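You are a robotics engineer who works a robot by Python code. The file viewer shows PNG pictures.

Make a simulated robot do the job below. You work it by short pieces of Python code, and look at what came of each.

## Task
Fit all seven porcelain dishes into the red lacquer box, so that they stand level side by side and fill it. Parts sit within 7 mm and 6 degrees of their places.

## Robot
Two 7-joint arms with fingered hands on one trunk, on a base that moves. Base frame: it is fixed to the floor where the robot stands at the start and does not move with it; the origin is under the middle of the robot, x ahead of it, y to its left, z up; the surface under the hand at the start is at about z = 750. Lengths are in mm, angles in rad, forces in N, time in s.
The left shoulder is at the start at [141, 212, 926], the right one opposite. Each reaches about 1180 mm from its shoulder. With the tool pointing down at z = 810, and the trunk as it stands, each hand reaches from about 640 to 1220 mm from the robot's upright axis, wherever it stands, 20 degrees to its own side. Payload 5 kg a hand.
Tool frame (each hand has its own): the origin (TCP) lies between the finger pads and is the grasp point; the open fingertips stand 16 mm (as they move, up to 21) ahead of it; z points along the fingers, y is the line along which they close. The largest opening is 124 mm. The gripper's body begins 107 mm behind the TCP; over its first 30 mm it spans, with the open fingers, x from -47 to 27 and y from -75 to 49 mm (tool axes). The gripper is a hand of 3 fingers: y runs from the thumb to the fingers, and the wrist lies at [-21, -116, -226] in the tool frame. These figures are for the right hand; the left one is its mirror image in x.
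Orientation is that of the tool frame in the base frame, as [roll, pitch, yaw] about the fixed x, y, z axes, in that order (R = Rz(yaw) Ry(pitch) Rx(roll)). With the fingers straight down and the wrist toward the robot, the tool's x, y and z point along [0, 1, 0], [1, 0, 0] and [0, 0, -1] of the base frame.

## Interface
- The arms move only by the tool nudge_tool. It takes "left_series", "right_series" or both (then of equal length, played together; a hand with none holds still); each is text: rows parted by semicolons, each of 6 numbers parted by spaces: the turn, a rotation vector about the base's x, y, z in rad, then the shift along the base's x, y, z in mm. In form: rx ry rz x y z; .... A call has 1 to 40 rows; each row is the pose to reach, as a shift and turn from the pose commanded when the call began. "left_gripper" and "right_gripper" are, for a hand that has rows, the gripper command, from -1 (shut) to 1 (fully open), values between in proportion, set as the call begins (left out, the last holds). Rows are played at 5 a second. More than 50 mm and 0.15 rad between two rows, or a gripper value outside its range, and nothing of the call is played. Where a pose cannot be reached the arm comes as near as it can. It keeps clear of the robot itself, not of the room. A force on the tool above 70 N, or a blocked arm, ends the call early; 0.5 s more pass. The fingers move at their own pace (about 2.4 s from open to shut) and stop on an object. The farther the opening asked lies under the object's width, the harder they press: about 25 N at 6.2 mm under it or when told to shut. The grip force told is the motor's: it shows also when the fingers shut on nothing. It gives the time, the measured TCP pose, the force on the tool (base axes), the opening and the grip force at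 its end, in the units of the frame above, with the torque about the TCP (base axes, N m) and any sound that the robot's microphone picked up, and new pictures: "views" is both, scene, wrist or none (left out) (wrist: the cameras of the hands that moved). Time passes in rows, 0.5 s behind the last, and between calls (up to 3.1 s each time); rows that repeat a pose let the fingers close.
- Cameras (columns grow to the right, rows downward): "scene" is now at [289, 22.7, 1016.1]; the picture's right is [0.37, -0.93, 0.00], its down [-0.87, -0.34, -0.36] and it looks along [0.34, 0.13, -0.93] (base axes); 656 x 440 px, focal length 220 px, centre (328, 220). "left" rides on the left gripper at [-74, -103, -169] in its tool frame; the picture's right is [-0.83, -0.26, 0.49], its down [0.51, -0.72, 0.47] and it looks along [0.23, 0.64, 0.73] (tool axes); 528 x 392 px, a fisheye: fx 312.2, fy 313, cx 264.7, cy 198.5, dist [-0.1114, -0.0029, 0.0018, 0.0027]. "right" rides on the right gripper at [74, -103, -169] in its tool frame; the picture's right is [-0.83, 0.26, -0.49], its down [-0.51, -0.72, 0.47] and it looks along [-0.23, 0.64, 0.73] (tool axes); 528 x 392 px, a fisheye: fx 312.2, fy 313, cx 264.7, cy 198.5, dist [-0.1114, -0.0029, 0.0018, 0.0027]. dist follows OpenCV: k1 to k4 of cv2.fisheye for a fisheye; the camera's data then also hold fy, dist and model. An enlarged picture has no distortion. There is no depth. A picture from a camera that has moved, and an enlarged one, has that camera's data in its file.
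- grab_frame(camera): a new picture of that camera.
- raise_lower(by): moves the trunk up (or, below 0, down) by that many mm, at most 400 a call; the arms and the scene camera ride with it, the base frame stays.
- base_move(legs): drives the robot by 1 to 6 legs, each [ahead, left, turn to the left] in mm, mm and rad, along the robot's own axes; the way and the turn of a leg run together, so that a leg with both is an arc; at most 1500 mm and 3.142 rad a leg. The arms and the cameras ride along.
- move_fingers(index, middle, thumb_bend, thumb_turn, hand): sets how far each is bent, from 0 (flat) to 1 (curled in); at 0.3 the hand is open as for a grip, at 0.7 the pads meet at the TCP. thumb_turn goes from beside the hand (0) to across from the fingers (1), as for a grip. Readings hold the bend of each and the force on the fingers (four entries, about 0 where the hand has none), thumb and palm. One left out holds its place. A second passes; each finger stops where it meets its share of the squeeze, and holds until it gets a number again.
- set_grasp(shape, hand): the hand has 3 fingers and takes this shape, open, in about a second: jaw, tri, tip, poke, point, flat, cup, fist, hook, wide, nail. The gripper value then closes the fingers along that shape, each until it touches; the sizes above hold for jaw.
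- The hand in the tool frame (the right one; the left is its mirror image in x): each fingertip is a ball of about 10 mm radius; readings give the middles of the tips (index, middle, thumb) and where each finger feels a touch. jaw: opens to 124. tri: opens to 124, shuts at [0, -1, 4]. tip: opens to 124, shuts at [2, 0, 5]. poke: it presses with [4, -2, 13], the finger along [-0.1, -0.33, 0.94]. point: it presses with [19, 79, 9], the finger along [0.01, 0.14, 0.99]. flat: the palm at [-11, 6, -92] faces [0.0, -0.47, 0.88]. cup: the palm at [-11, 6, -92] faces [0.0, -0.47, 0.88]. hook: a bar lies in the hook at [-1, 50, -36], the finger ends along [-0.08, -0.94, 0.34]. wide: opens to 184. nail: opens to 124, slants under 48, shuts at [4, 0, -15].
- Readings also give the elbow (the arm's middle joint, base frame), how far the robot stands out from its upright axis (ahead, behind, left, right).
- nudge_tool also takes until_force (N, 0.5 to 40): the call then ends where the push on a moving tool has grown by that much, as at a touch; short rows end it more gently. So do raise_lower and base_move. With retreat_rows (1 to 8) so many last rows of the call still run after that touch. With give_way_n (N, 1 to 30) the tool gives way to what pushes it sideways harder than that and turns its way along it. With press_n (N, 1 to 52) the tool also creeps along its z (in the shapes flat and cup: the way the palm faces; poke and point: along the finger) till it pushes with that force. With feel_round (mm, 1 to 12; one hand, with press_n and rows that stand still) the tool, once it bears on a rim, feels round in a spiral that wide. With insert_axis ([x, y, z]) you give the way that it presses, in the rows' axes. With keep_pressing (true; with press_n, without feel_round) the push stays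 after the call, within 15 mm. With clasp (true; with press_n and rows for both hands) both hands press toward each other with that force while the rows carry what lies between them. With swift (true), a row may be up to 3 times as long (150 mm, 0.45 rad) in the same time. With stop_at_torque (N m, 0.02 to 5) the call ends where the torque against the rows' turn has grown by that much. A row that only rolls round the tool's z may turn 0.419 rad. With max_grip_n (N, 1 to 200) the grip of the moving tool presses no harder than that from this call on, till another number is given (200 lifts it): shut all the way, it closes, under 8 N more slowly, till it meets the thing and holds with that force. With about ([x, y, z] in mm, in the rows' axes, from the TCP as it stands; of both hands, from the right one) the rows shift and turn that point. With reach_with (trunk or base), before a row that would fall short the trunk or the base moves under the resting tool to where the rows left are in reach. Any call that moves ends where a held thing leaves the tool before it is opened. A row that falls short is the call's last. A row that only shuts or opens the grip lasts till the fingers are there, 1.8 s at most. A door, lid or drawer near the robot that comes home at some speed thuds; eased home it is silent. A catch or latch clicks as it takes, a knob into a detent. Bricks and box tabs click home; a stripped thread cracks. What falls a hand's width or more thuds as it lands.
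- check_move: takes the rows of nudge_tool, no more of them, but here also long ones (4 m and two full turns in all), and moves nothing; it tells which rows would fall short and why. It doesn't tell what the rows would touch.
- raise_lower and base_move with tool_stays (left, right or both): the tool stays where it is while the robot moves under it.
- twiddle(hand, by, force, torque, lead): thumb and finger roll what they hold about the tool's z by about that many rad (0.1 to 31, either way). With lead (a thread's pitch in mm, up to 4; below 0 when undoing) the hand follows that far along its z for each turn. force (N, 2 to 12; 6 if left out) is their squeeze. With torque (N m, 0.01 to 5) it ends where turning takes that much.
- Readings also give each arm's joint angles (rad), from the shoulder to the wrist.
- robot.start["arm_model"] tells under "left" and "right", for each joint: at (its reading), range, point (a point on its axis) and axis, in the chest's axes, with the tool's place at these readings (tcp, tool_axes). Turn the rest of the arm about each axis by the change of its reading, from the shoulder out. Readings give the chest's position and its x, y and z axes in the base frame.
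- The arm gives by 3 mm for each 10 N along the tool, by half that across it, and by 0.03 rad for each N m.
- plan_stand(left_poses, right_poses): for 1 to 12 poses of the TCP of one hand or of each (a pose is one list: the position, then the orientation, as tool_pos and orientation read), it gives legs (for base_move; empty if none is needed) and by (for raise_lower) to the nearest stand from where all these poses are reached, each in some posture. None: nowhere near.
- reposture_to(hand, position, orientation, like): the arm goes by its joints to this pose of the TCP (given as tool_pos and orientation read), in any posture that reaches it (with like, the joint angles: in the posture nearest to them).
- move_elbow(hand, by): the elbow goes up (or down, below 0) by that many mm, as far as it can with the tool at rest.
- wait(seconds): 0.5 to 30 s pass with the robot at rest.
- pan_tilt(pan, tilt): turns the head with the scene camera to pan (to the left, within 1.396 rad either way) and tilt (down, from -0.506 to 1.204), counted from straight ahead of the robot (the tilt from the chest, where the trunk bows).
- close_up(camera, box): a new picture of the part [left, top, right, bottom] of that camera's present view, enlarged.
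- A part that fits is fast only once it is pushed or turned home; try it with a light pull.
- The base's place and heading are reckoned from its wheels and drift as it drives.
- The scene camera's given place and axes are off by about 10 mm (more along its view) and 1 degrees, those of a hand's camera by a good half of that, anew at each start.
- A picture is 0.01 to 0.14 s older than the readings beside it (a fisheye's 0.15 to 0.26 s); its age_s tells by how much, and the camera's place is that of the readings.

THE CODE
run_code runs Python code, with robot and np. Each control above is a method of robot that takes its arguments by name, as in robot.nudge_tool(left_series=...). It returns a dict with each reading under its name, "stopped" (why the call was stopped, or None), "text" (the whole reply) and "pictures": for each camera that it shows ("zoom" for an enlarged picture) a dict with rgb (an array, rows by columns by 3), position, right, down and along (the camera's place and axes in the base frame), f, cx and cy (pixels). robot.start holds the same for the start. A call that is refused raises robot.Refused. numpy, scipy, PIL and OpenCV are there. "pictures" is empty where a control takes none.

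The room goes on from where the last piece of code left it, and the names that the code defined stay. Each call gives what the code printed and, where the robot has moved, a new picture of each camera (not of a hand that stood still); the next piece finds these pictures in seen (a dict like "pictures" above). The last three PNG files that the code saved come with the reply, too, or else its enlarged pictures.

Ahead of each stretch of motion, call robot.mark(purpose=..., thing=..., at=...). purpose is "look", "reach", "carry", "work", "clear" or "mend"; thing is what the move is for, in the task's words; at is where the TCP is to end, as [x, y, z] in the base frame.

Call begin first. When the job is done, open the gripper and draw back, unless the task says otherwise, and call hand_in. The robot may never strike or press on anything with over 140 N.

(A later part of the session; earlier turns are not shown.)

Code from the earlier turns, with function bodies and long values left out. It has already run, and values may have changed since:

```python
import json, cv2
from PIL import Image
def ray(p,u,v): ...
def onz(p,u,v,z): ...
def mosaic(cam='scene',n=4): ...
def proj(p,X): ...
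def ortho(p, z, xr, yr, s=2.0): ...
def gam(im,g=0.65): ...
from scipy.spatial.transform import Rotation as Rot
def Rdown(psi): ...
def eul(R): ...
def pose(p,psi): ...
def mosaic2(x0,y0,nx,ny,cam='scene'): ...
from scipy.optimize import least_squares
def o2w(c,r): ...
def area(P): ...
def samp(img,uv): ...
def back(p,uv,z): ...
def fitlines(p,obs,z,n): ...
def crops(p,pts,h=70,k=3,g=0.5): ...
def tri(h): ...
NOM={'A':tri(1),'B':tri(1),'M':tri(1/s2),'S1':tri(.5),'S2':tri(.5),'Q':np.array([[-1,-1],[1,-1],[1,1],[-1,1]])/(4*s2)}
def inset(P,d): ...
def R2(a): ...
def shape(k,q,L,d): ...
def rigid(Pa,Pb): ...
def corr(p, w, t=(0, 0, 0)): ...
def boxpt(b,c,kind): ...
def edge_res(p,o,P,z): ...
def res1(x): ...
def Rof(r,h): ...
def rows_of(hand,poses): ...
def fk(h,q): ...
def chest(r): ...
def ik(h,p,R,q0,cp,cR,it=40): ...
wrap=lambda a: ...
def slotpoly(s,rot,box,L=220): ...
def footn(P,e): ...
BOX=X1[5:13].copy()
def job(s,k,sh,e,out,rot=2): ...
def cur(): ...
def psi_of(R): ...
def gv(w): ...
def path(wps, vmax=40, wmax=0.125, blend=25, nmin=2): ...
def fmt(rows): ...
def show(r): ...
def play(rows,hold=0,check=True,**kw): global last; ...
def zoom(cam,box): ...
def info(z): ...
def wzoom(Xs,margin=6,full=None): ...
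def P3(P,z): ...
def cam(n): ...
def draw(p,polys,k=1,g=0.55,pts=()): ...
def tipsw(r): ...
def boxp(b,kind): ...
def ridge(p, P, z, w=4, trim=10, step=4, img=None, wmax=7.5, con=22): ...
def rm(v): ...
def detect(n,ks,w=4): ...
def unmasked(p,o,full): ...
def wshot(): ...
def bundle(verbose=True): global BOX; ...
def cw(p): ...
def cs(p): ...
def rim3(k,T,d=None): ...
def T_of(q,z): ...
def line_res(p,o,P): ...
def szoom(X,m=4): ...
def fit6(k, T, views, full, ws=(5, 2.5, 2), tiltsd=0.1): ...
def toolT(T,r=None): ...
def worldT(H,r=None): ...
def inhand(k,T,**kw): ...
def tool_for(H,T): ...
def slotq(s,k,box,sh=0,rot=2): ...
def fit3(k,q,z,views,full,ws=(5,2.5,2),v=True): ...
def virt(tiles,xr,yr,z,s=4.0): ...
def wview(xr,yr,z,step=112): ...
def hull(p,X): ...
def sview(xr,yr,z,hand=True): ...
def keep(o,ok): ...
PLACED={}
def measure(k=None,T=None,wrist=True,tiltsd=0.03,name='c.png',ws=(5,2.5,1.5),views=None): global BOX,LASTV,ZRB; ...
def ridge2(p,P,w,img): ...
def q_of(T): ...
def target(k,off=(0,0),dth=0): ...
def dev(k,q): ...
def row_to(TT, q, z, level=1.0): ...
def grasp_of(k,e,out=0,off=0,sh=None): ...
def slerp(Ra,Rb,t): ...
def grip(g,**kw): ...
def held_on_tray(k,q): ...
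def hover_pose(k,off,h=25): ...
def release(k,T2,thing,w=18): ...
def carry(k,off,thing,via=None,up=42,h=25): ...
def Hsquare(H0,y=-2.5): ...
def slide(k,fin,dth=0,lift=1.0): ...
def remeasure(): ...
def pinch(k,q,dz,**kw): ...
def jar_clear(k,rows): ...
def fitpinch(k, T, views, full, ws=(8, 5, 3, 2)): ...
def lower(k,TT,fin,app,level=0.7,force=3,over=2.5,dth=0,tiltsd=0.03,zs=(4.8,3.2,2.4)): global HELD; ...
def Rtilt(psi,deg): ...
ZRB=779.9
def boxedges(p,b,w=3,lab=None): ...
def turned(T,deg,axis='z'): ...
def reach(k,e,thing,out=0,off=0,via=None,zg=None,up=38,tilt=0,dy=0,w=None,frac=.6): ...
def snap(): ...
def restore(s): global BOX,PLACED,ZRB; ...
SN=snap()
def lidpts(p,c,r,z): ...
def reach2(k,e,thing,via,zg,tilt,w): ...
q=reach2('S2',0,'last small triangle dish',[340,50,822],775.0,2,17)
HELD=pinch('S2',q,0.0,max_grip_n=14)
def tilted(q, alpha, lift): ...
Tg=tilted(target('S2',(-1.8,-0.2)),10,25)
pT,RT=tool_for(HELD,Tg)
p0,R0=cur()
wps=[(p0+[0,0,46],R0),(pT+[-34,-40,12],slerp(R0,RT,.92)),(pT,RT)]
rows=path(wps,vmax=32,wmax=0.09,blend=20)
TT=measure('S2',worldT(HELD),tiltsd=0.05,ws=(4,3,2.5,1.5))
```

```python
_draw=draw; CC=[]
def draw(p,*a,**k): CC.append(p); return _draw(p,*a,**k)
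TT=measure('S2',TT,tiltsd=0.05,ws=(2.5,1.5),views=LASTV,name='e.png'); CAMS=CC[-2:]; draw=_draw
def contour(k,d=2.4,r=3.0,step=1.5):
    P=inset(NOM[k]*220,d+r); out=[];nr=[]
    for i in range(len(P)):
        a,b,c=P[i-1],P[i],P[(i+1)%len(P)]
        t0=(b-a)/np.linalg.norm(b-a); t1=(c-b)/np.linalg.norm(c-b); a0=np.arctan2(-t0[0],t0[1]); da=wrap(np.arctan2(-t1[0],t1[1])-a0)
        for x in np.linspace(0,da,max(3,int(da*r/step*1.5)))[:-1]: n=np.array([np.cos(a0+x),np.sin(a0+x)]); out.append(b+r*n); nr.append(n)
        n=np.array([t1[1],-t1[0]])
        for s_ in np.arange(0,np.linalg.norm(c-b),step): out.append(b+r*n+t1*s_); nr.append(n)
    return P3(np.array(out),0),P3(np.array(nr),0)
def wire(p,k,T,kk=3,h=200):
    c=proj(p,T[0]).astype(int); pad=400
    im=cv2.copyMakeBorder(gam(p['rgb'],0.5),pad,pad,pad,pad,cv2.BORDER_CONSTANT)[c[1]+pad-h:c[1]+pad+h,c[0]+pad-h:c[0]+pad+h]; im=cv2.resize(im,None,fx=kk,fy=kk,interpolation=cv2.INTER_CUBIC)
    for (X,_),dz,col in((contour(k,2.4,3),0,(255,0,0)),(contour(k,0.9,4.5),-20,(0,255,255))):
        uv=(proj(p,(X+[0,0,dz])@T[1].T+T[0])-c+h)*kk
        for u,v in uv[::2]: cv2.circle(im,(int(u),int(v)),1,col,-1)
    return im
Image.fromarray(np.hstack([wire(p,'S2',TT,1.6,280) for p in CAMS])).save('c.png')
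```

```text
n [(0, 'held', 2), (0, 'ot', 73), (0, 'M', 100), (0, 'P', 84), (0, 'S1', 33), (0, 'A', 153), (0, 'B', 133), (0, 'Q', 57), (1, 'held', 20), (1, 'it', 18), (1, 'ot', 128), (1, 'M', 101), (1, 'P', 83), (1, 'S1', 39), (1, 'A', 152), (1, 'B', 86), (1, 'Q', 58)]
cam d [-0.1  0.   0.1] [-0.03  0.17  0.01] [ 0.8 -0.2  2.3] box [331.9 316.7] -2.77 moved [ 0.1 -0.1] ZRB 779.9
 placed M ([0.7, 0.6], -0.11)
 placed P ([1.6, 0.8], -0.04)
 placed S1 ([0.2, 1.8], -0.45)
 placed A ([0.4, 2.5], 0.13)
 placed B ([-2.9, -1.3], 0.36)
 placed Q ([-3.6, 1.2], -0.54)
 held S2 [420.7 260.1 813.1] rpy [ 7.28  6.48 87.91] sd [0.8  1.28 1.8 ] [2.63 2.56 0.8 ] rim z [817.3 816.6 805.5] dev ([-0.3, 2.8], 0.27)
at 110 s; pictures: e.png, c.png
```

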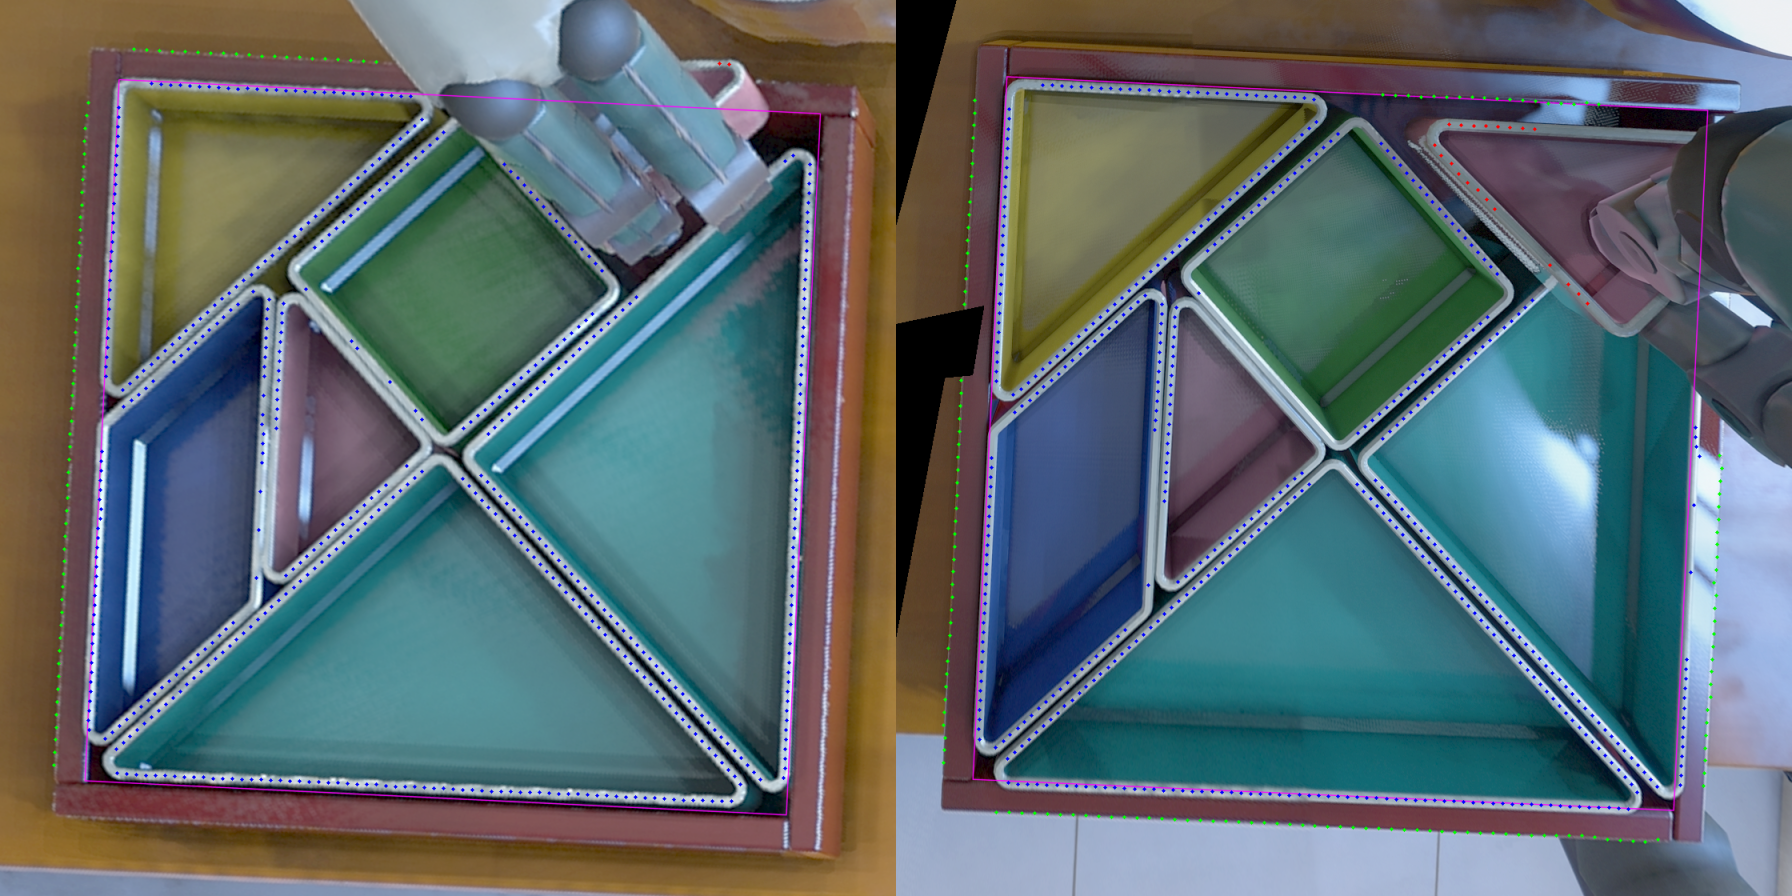

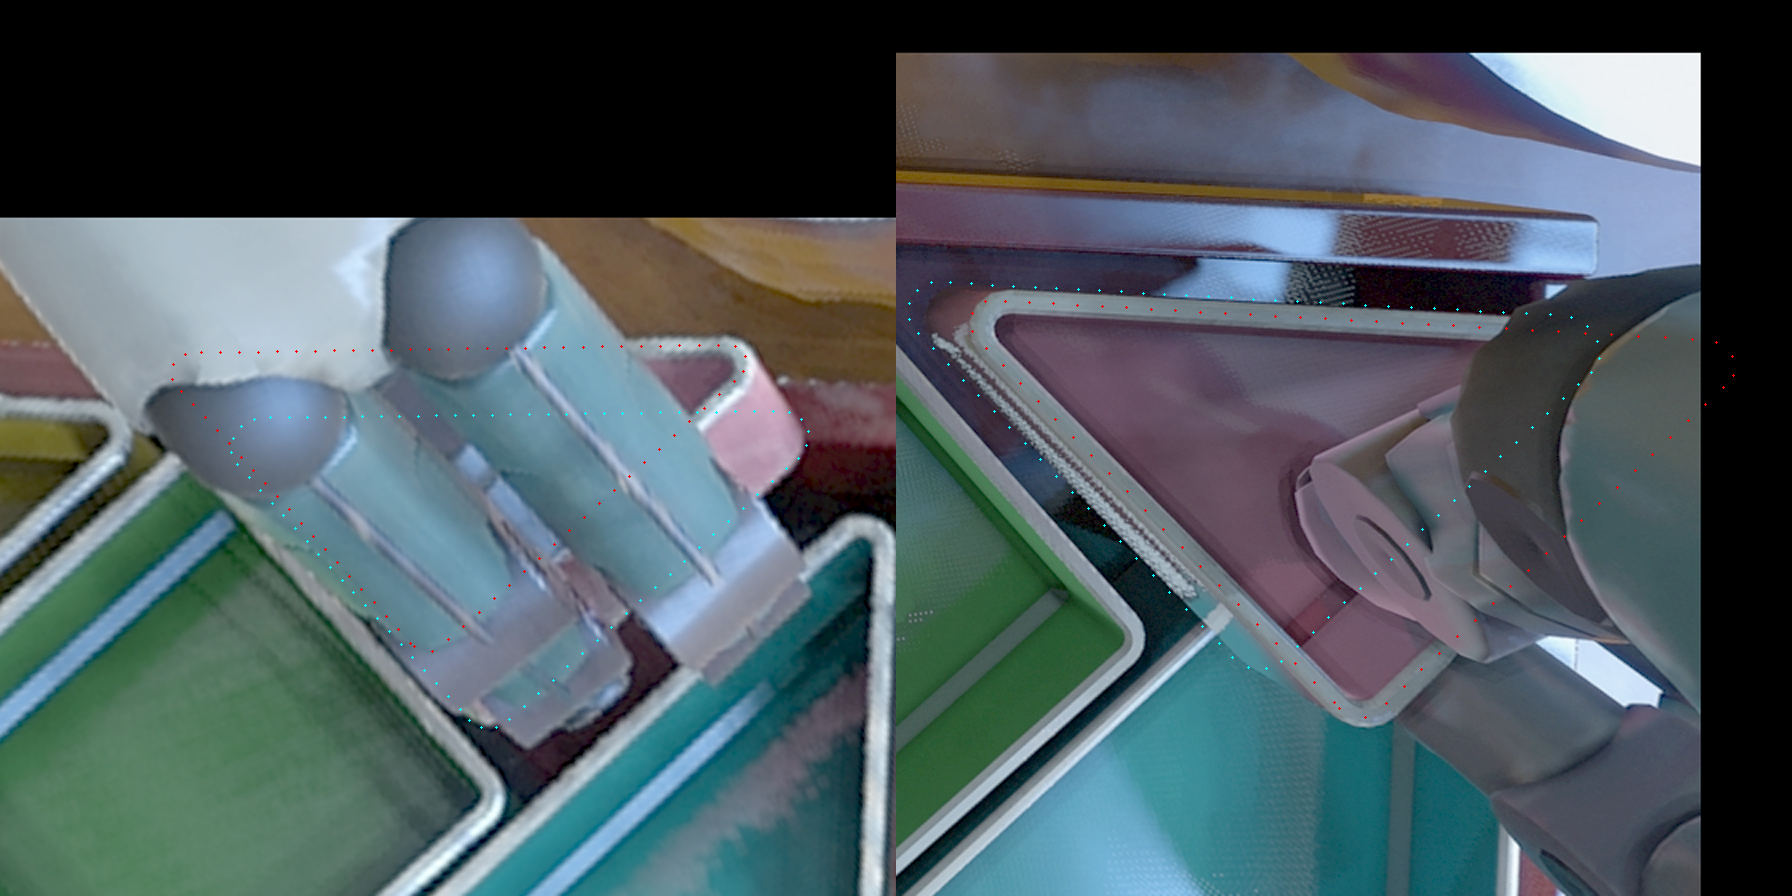

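```python
HELD=toolT(TT); p0,R0=cur()
def row_T(Tg):
    p,R=tool_for(HELD,Tg); return np.r_[Rot.from_matrix(R@R0.T).as_rotvec(),p-p0]
qf=target('S2',(-2.3,0))
rows=[row_T(tilted(qf,10,z)) for z in(24.5,23,20,16,12,8,5,3,1.8,0.8,-0.2,-1.2,-2.2,-3.2)]; rows[0][:5]*=0.6
print(np.round(rows[1],3))
r=play(rows,until_force=2.5)
draw0=draw
def measureC(*a,**k):
    global draw,CAMS
    CC.clear()
    def d(p,*a,**k): CC.append(p); return _draw(p,*a,**k)
    draw=d
    try: T=measure(*a,**k)
    finally: draw=_draw
    CAMS=CC[-2:]; return T
SN3=snap()
T2=measureC('S2',worldT(HELD),tiltsd=0.05,ws=(3,2.5,1.5),name='e.png')
Image.fromarray(np.hstack([wire(p,'S2',T2,1.6,280) for p in CAMS])).save('c.png')
```

```text
[-0.01  -0.003 -0.004  0.86   0.217 -2.852]
t 111.8 stopped stopped in row 9 (left hand): the force on the tool changed by as much as was asked; the commanded pose now lies on the row's line, as far along as the tool got pos [404.0, 245.5, 795.8] psi -141.21 z-axis [-0.1546 -0.1413 -0.9778] F [-0.9, -0.5, 0.4] M [-0.01, 0.0, 0.01] 
  w 0.0 gf 14.0 tips [[-8.0, 9.0, 5.1], [16.5, 8.0, 5.0], [-0.3, -8.3, 2.5]] ff [7.9, 6.3, 0.1, 0.0, 13.7, 0.0] chest [15.8, 0.5, 1347.2] 
  q [1.086, 1.044, -1.381, 1.81, 1.958, -1.386, -1.899]
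  >> left_touch: [[-8.2, 2.2, 4.6], [14.3, 1.2, 5.4], [0.8, -1.2, 2.5]]
  >> left joints allow a turn about the tool's z of: [1.745, -1.396]
  >> stopped in row 9 (left hand): the force on the tool changed by as much as was asked; the commanded pose now lies on the row's line, as far along as the tool got
n [(0, 'held', 4), (0, 'ot', 74), (0, 'M', 99), (0, 'P', 81), (0, 'S1', 41), (0, 'A', 153), (0, 'B', 131), (0, 'Q', 52), (1, 'held', 28), (1, 'it', 9), (1, 'ot', 123), (1, 'M', 96), (1, 'P', 84), (1, 'S1', 39), (1, 'A', 150), (1, 'B', 81), (1, 'Q', 57)]
cam d [-0.1  0.   0.1] [ 0.07 -0.01 -0.01] [ 1.4 -0.4  1.4] box [331.8 316.8] -2.79 moved [-0.2  0.1] ZRB 779.9
 placed M ([0.7, 0.6], -0.09)
 placed P ([1.6, 0.8], -0.0)
 placed S1 ([0.4, 1.8], -0.36)
 placed A ([0.4, 2.4], 0.14)
 placed B ([-2.8, -1.3], 0.38)
 placed Q ([-3.6, 1.2], -0.66)
 held S2 [421.  260.2 790.8] rpy [ 6.36  7.24 87.89] sd [0.76 1.11 1.37] [2.53 2.34 0.68] rim z [794.4 795.2 782.8] dev ([0.2, 2.8], 0.28)
at 112 s; pictures: scene, left, e.png, c.png
```

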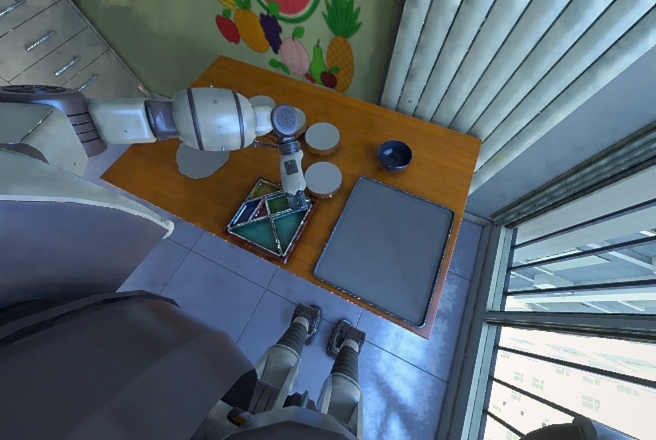

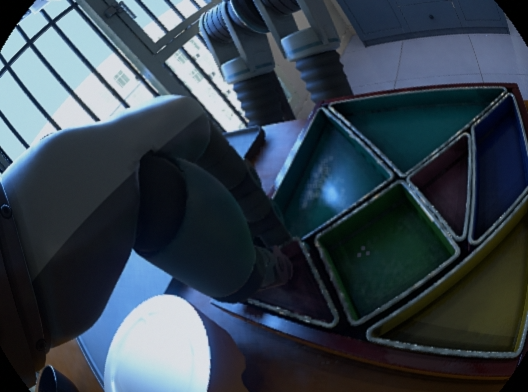

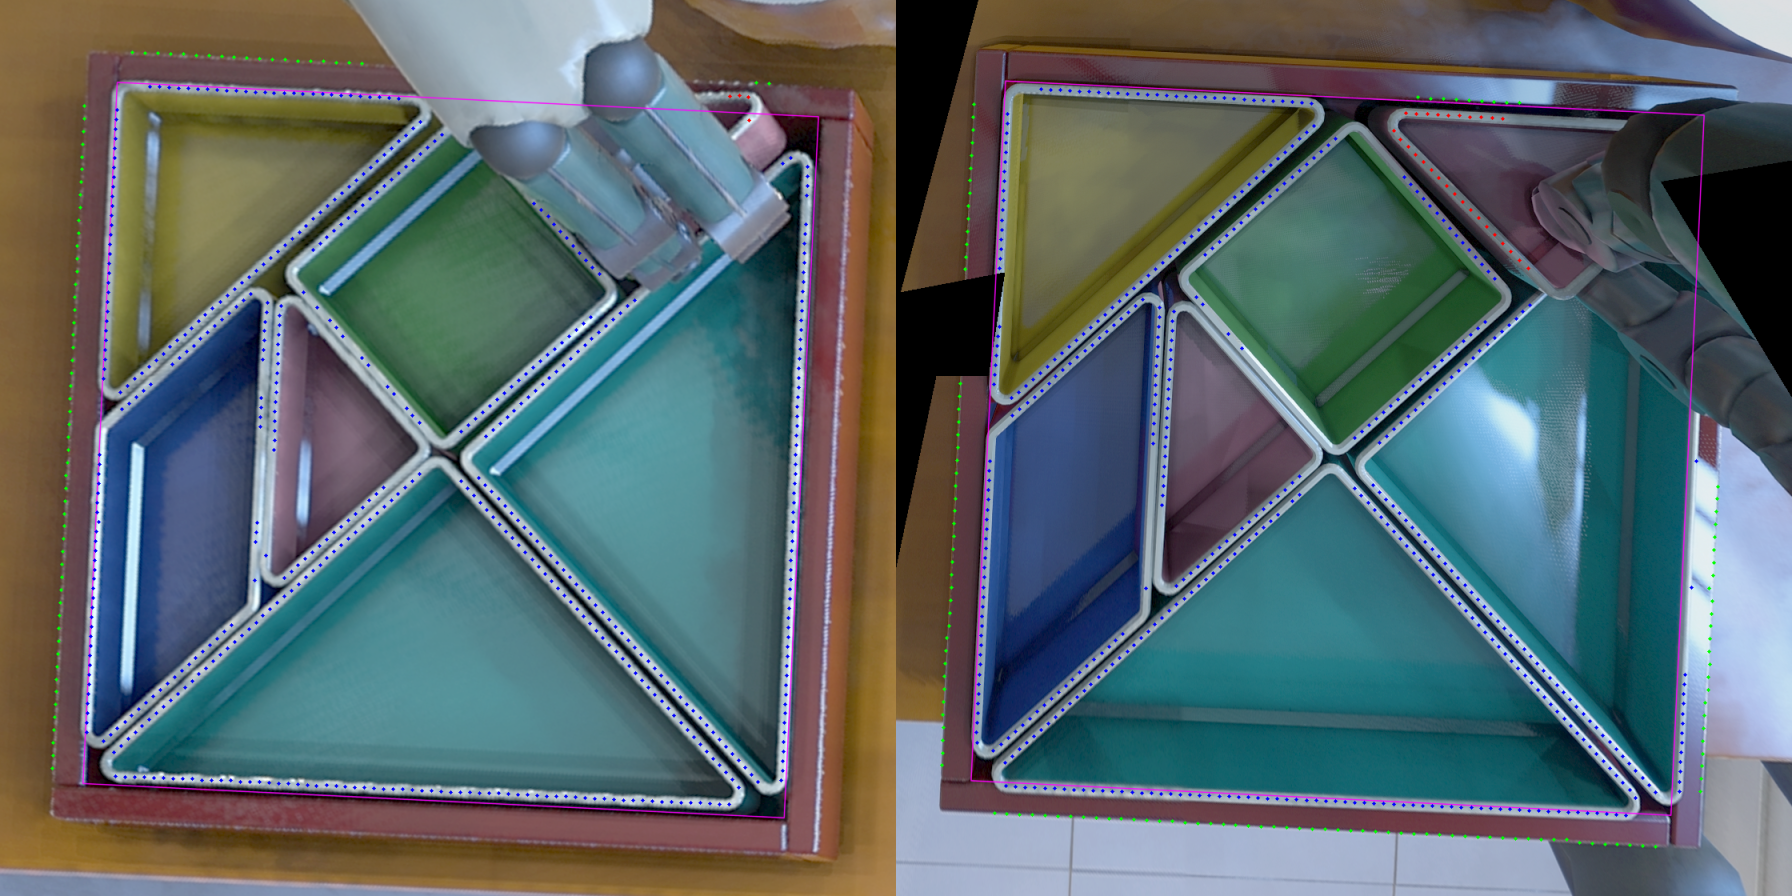

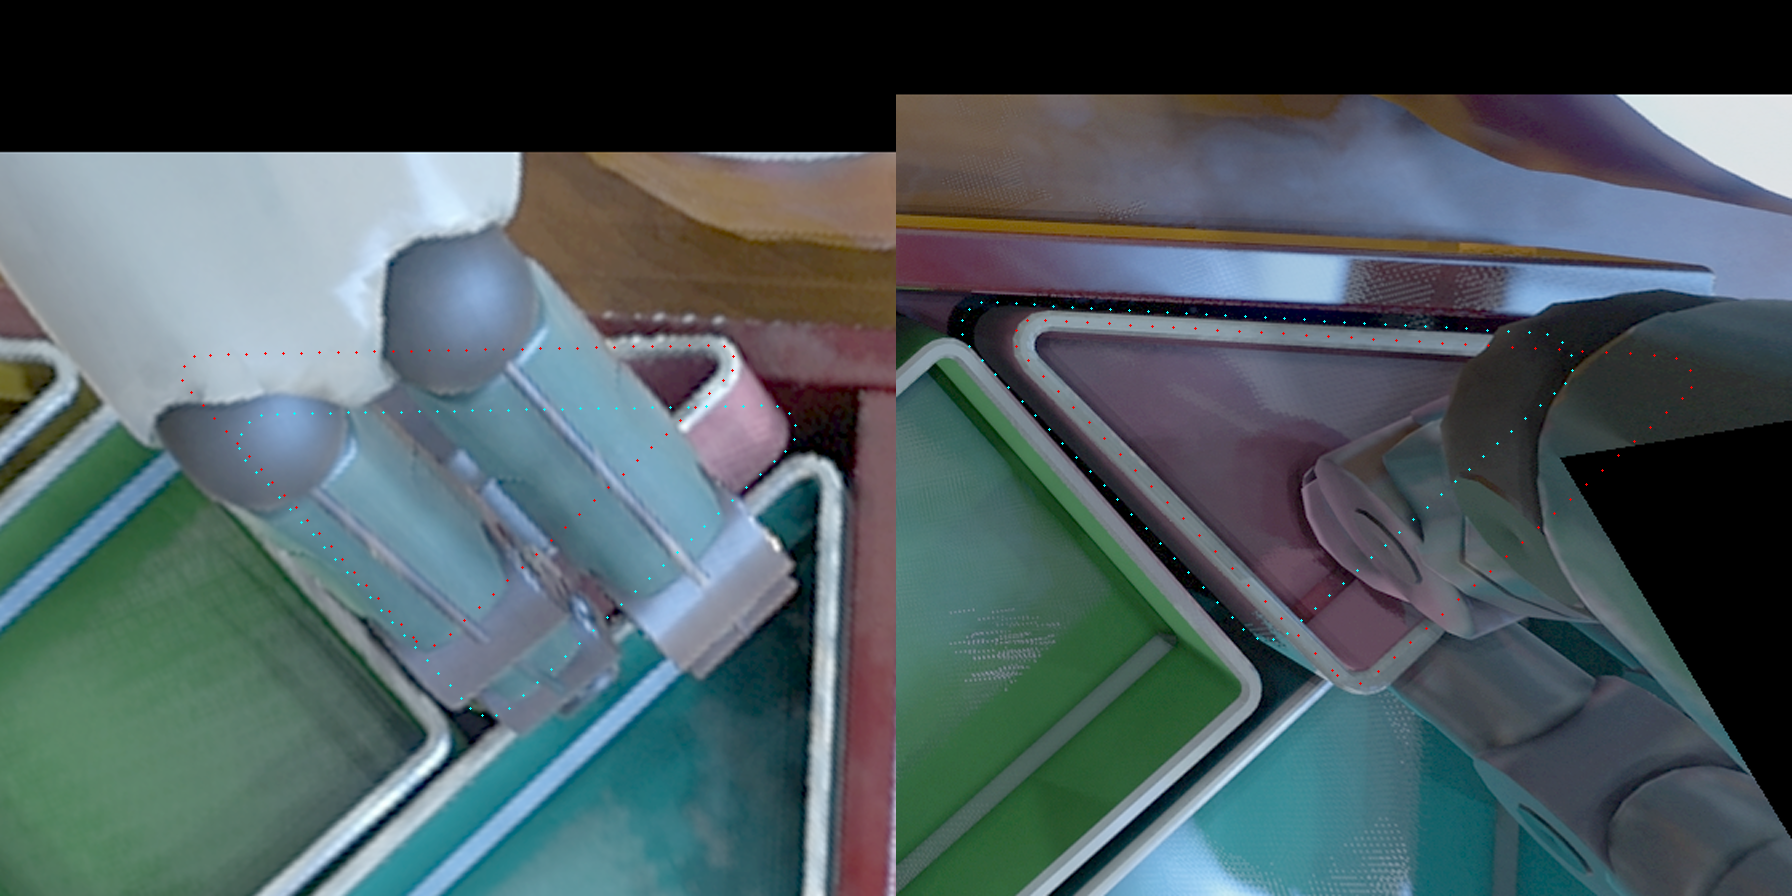

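```python
robot.mark(purpose='clear',thing='last small triangle dish',at=cur()[0].round().tolist())
r=grip(gv(8)); print([l for l in r['text'].split('\n') if 'sound' in l.lower() or 'hear' in l.lower()])
PLACED['S2']=target('S2',(-2.0,0.2))
remeasure()
```

```text
t 113.1 stopped None pos [404.0, 245.4, 795.8] psi -141.21 z-axis [-0.1546 -0.1413 -0.9778] F [0.2, -0.3, 0.2] M [-0.01, -0.01, 0.01] 
  w 8.2 gf 0.0 tips [[-8.4, 14.2, 5.3], [15.9, 13.2, 4.3], [0.1, -15.1, 3.4]] ff [0.0, 0.0, 0.0, 0.1, 0.0, 0.0] chest [15.7, 0.4, 1347.2] 
  q [1.086, 1.044, -1.381, 1.81, 1.958, -1.386, -1.897]
  >> left_mean force: [0.0, 0.25, 0.17]
  >> right_mean force: [-0.28, 0.1, 0.2]
  >> left joints allow a turn about the tool's z of: [1.745, -1.396]
[]
n [(0, 'ot', 85), (0, 'M', 101), (0, 'P', 80), (0, 'S1', 38), (0, 'A', 152), (0, 'B', 138), (0, 'Q', 52), (0, 'S2', 13), (1, 'ot', 123), (1, 'M', 95), (1, 'P', 83), (1, 'S1', 38), (1, 'A', 149), (1, 'B', 89), (1, 'Q', 59), (1, 'S2', 29)]
cam d [-0.1  0.   0.1] [ 0.05 -0.02 -0.02] [ 1.3 -0.5  1.4] box [331.7 316.8] -2.82 moved [-0.1  0. ] ZRB 780.0
 placed M ([0.8, 0.7], -0.06)
 placed P ([1.6, 0.8], 0.0)
 placed S1 ([0.3, 1.8], -0.46)
 placed A ([0.5, 2.4], 0.18)
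 placed B ([-2.7, -1.3], 0.39)
 placed Q ([-3.5, 1.2], -0.58)
 placed S2 ([-2.8, 0.6], -2.45)
at 113 s; pictures: scene, left, c.png
```

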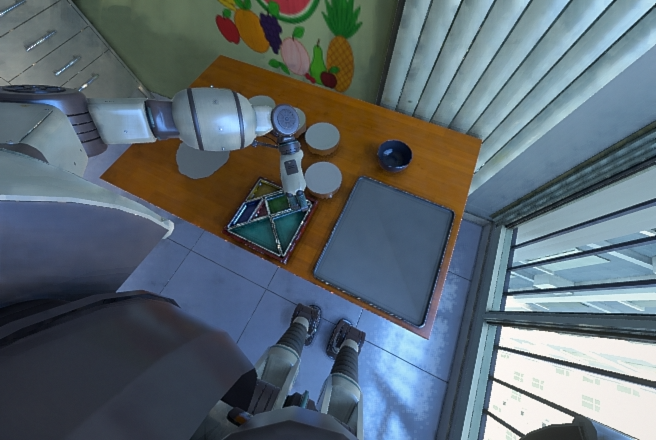

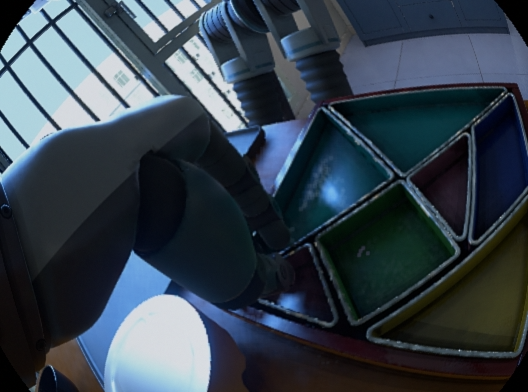

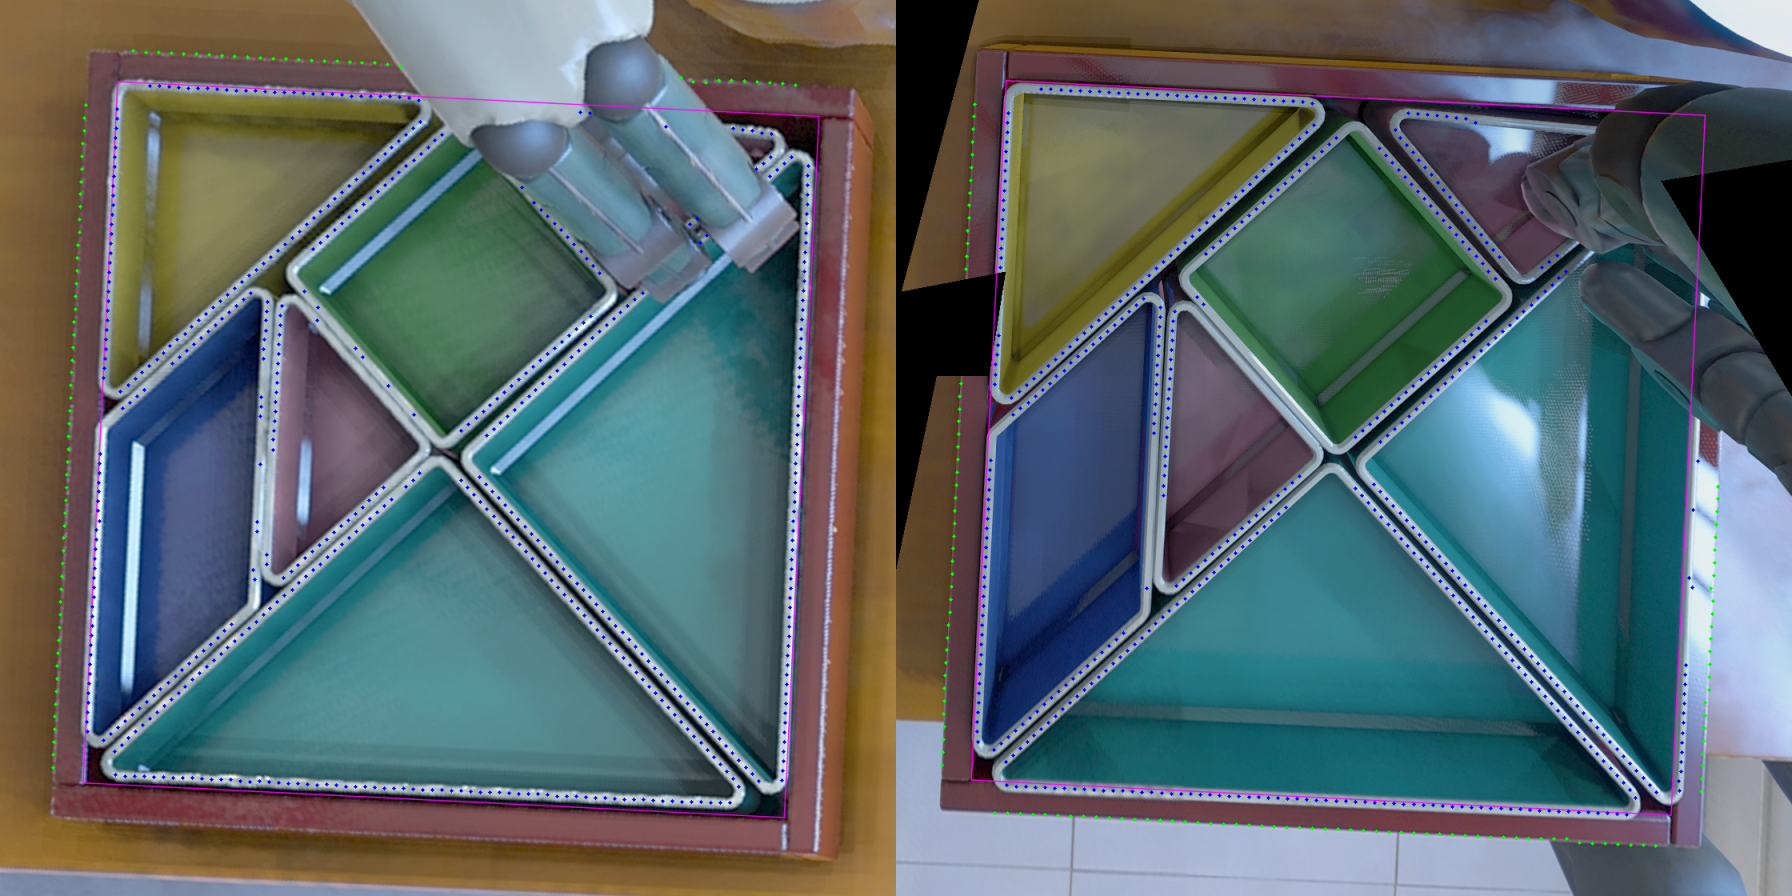

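```python
p0,R0=cur(); pe=np.array([440,420,960.])
robot.mark(purpose='clear',thing='red lacquer box',at=pe.tolist())
r=play(path([(p0+[0,0,55],R0)],vmax=35))
r=play(path([(pe,Rdown(np.radians(-125)))],vmax=25),hold=1,left_gripper=1,max_grip_n=200)
xr=(BOX[0]-140,BOX[0]+140); yr=(BOX[1]-140,BOX[1]+140)
HAND=np.array([(0,165),(40,130),(100,116),(160,90),(202,94),(235,120),(272,165),(272,190),(245,205),(262,270),(328,345),(322,378),(290,378),(205,332),(135,266),(102,334),(54,358),(48,392),(0,392)],np.float32)
VF=[sview(xr,yr,780,hand=False),wview(xr,yr,780)]
measure(views=VF,ws=(3,2.5,1.5),name='c.png')
```

```text
t 114.3 stopped None pos [403.4, 243.9, 849.7] psi -141.21 z-axis [-0.1546 -0.1413 -0.9778] F [-0.5, -0.2, 0.2] M [0.0, 0.01, 0.01] 
  w 8.4 gf 0.1 tips [[-8.4, 14.2, 5.3], [15.9, 13.2, 4.3], [0.1, -15.1, 3.4]] ff [0.0, 0.1, 0.0, 0.1, 0.0, 0.1] chest [15.7, 0.5, 1347.2] 
  q [1.122, 1.087, -1.335, 1.895, 1.993, -1.428, -1.829]
  >> left joints allow a turn about the tool's z of: [1.745, -1.571]
t 116.8 stopped None pos [440.5, 420.4, 962.8] psi -125.12 z-axis [-0.0029 -0.0024 -1.    ] F [0.4, 1.0, 0.0] M [-0.01, 0.01, 0.0] 
  w 116.5 gf 0.0 tips [[-9.0, 70.7, 4.2], [15.2, 71.9, 4.8], [0.3, -72.1, 2.1]] ff [0.0, 0.0, 0.1, 0.1, 0.0, 0.0] chest [16.0, 0.4, 1346.8] 
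  q [1.203, 1.412, -1.201, 1.909, 2.04, -1.47, -1.791]
  >> left joints allow a turn about the tool's z of: [1.745, -1.571]
n [(0, 'ot', 106), (0, 'M', 100), (0, 'P', 75), (0, 'S1', 33), (0, 'A', 153), (0, 'B', 152), (0, 'Q', 61), (0, 'S2', 63), (1, 'ot', 98), (1, 'M', 101), (1, 'P', 89), (1, 'S1', 31), (1, 'A', 151), (1, 'B', 94), (1, 'Q', 58), (1, 'S2', 37)]
cam d [-0.1 -0.   0.3] [-0.07 -0.37  0.06] [ 1.3 -0.2 -0.4] box [330.9 317.1] -2.81 moved [-0.7  0.3] ZRB 779.6
 placed M ([1.2, 0.6], -0.11)
 placed P ([2.0, 0.8], -0.06)
 placed S1 ([0.7, 1.7], -0.5)
 placed A ([0.9, 2.4], 0.16)
 placed B ([-2.3, -1.4], 0.38)
 placed Q ([-3.0, 1.0], -0.47)
 placed S2 ([-2.6, 0.1], -2.42)
at 118 s; pictures: scene, left, c.png
```

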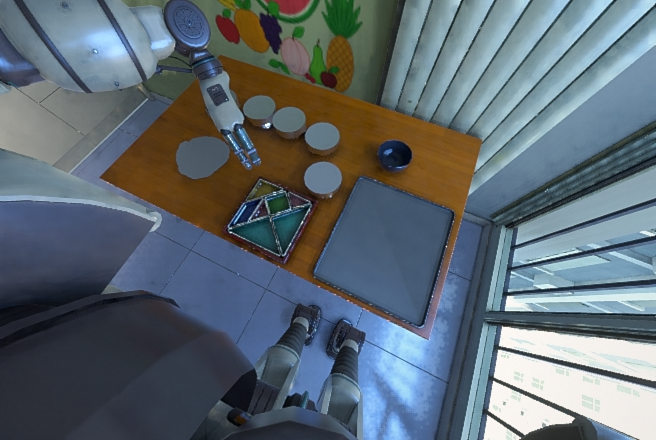

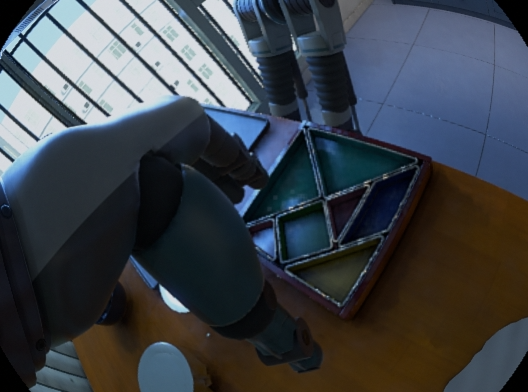

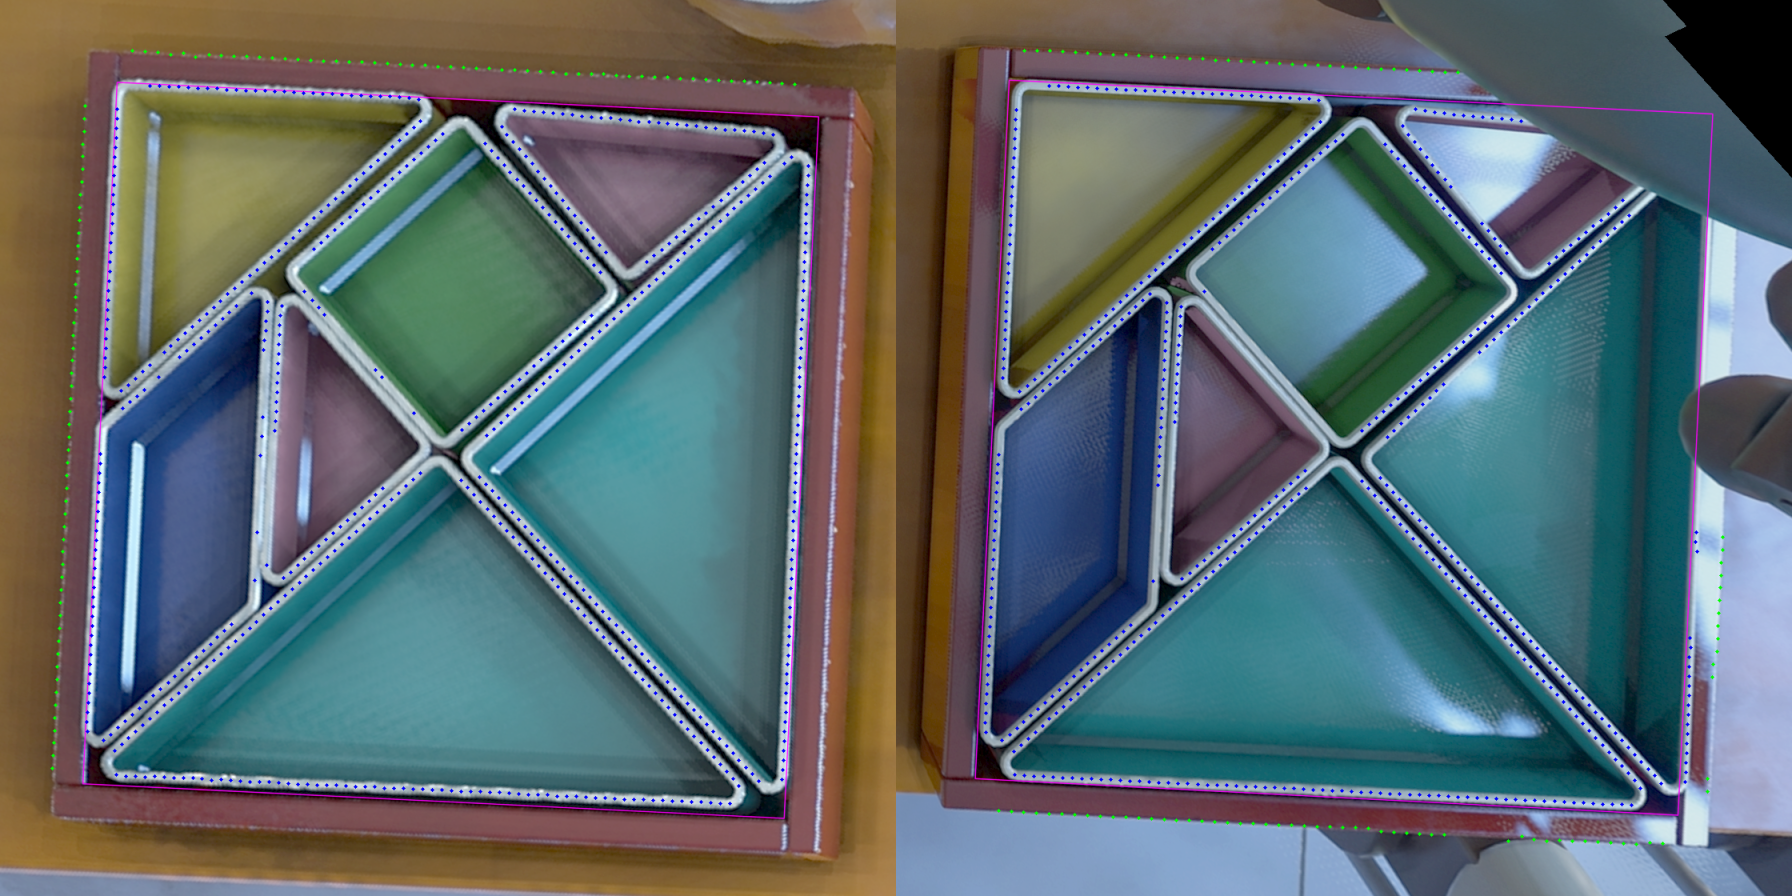

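```python
measureC(views=VF,ws=(2,1.5),name='e.png')
for k in PLACED:
    T=T_of(PLACED[k],ZRB)
    ob=[(p,keep(ridge2(p,rim3(k,T),2.5,gam(p['rgb'],0.7).min(2).astype(float)),v['ok'])) for p,v in zip(CAMS,VF)]
    mk=lambda v:(T[0]+v[:3],Rot.from_rotvec(v[3:]).as_matrix()@T[1])
    s=least_squares(lambda v:np.concatenate([line_res(p,o,rim3(k,mk(v))) for p,o in ob]),np.zeros(6),loss='cauchy',f_scale=0.3,x_scale=[1,1,1,.02,.02,.02])
    print(k,'rim z',rim3(k,mk(s.x))[:,2].round(1),'tilt',np.degrees(np.linalg.norm(s.x[3:5])).round(1))
z=zoom('scene',[210,150,360,275]); Image.fromarray(cv2.resize(gam(z['rgb'],0.7),None,fx=2,fy=2,interpolation=cv2.INTER_CUBIC)).save('e.png')
```

```text
n [(0, 'ot', 106), (0, 'M', 101), (0, 'P', 75), (0, 'S1', 39), (0, 'A', 153), (0, 'B', 152), (0, 'Q', 61), (0, 'S2', 63), (1, 'ot', 97), (1, 'M', 101), (1, 'P', 88), (1, 'S1', 40), (1, 'A', 151), (1, 'B', 96), (1, 'Q', 58), (1, 'S2', 37)]
cam d [-0.1  0.   0.3] [-0.08 -0.37  0.06] [ 1.2 -0.3 -0.4] box [330.9 317.1] -2.81 moved [-0.1  0. ] ZRB 779.6
 placed M ([1.2, 0.6], -0.1)
 placed P ([2.0, 0.9], -0.06)
 placed S1 ([0.5, 1.8], -0.67)
 placed A ([0.9, 2.4], 0.16)
 placed B ([-2.3, -1.3], 0.38)
 placed Q ([-3.0, 1.0], -0.48)
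 placed S2 ([-2.6, 0.1], -2.42)
M rim z [779.4 779.7 779.5] tilt 0.2
P rim z [779.3 779.6 779.7 779.5] tilt 0.2
S1 rim z [779.8 779.7 779.8] tilt 0.1
A rim z [779.7 779.6 779.5] tilt 0.1
B rim z [779.8 779.6 779.4] tilt 0.2
Q rim z [779.6 779.2 779.4 779.8] tilt 0.3
S2 rim z [779.6 779.9 779.8] tilt 0.3
at 120 s; pictures: e.png
```

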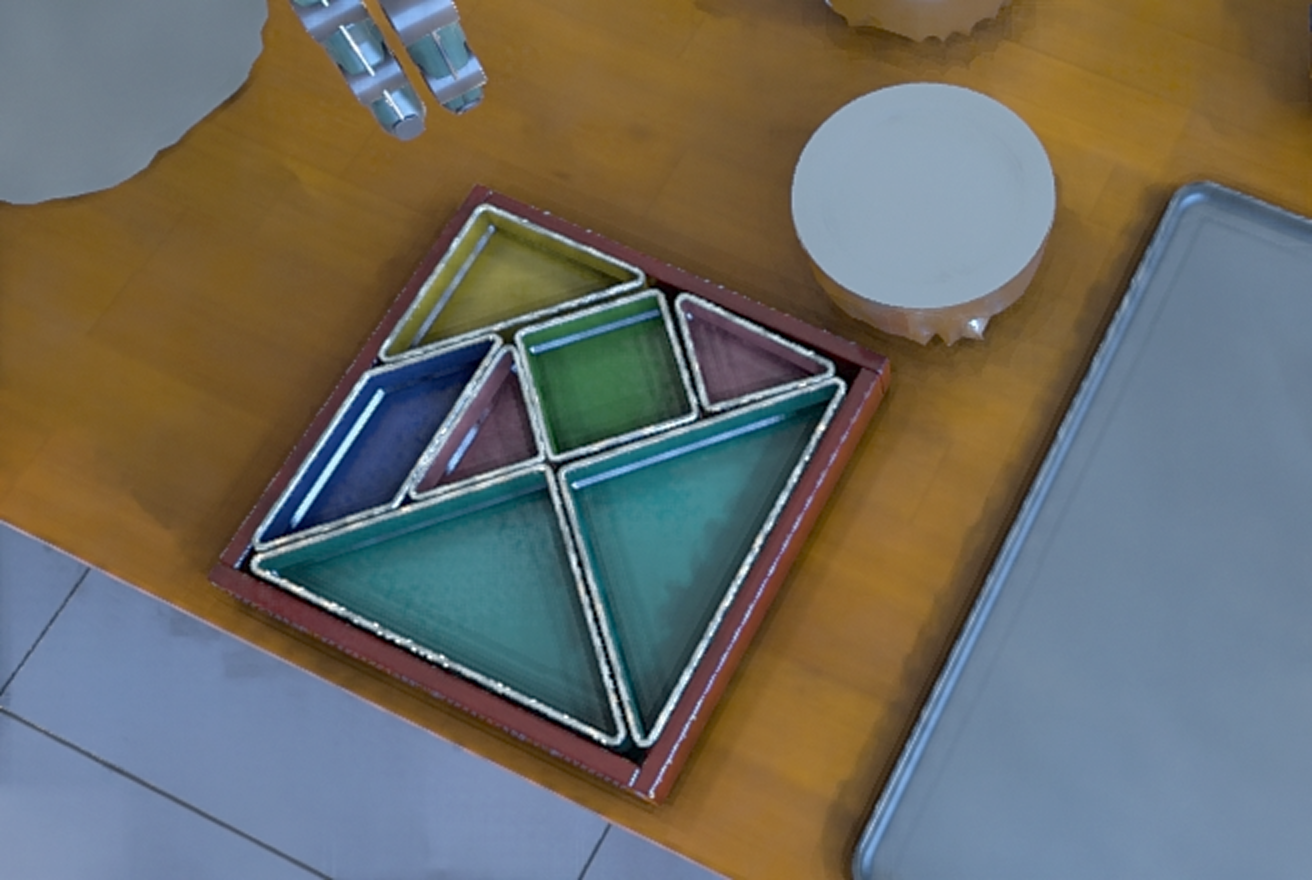

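Request:
hand_in()

```text
Handed in.
```

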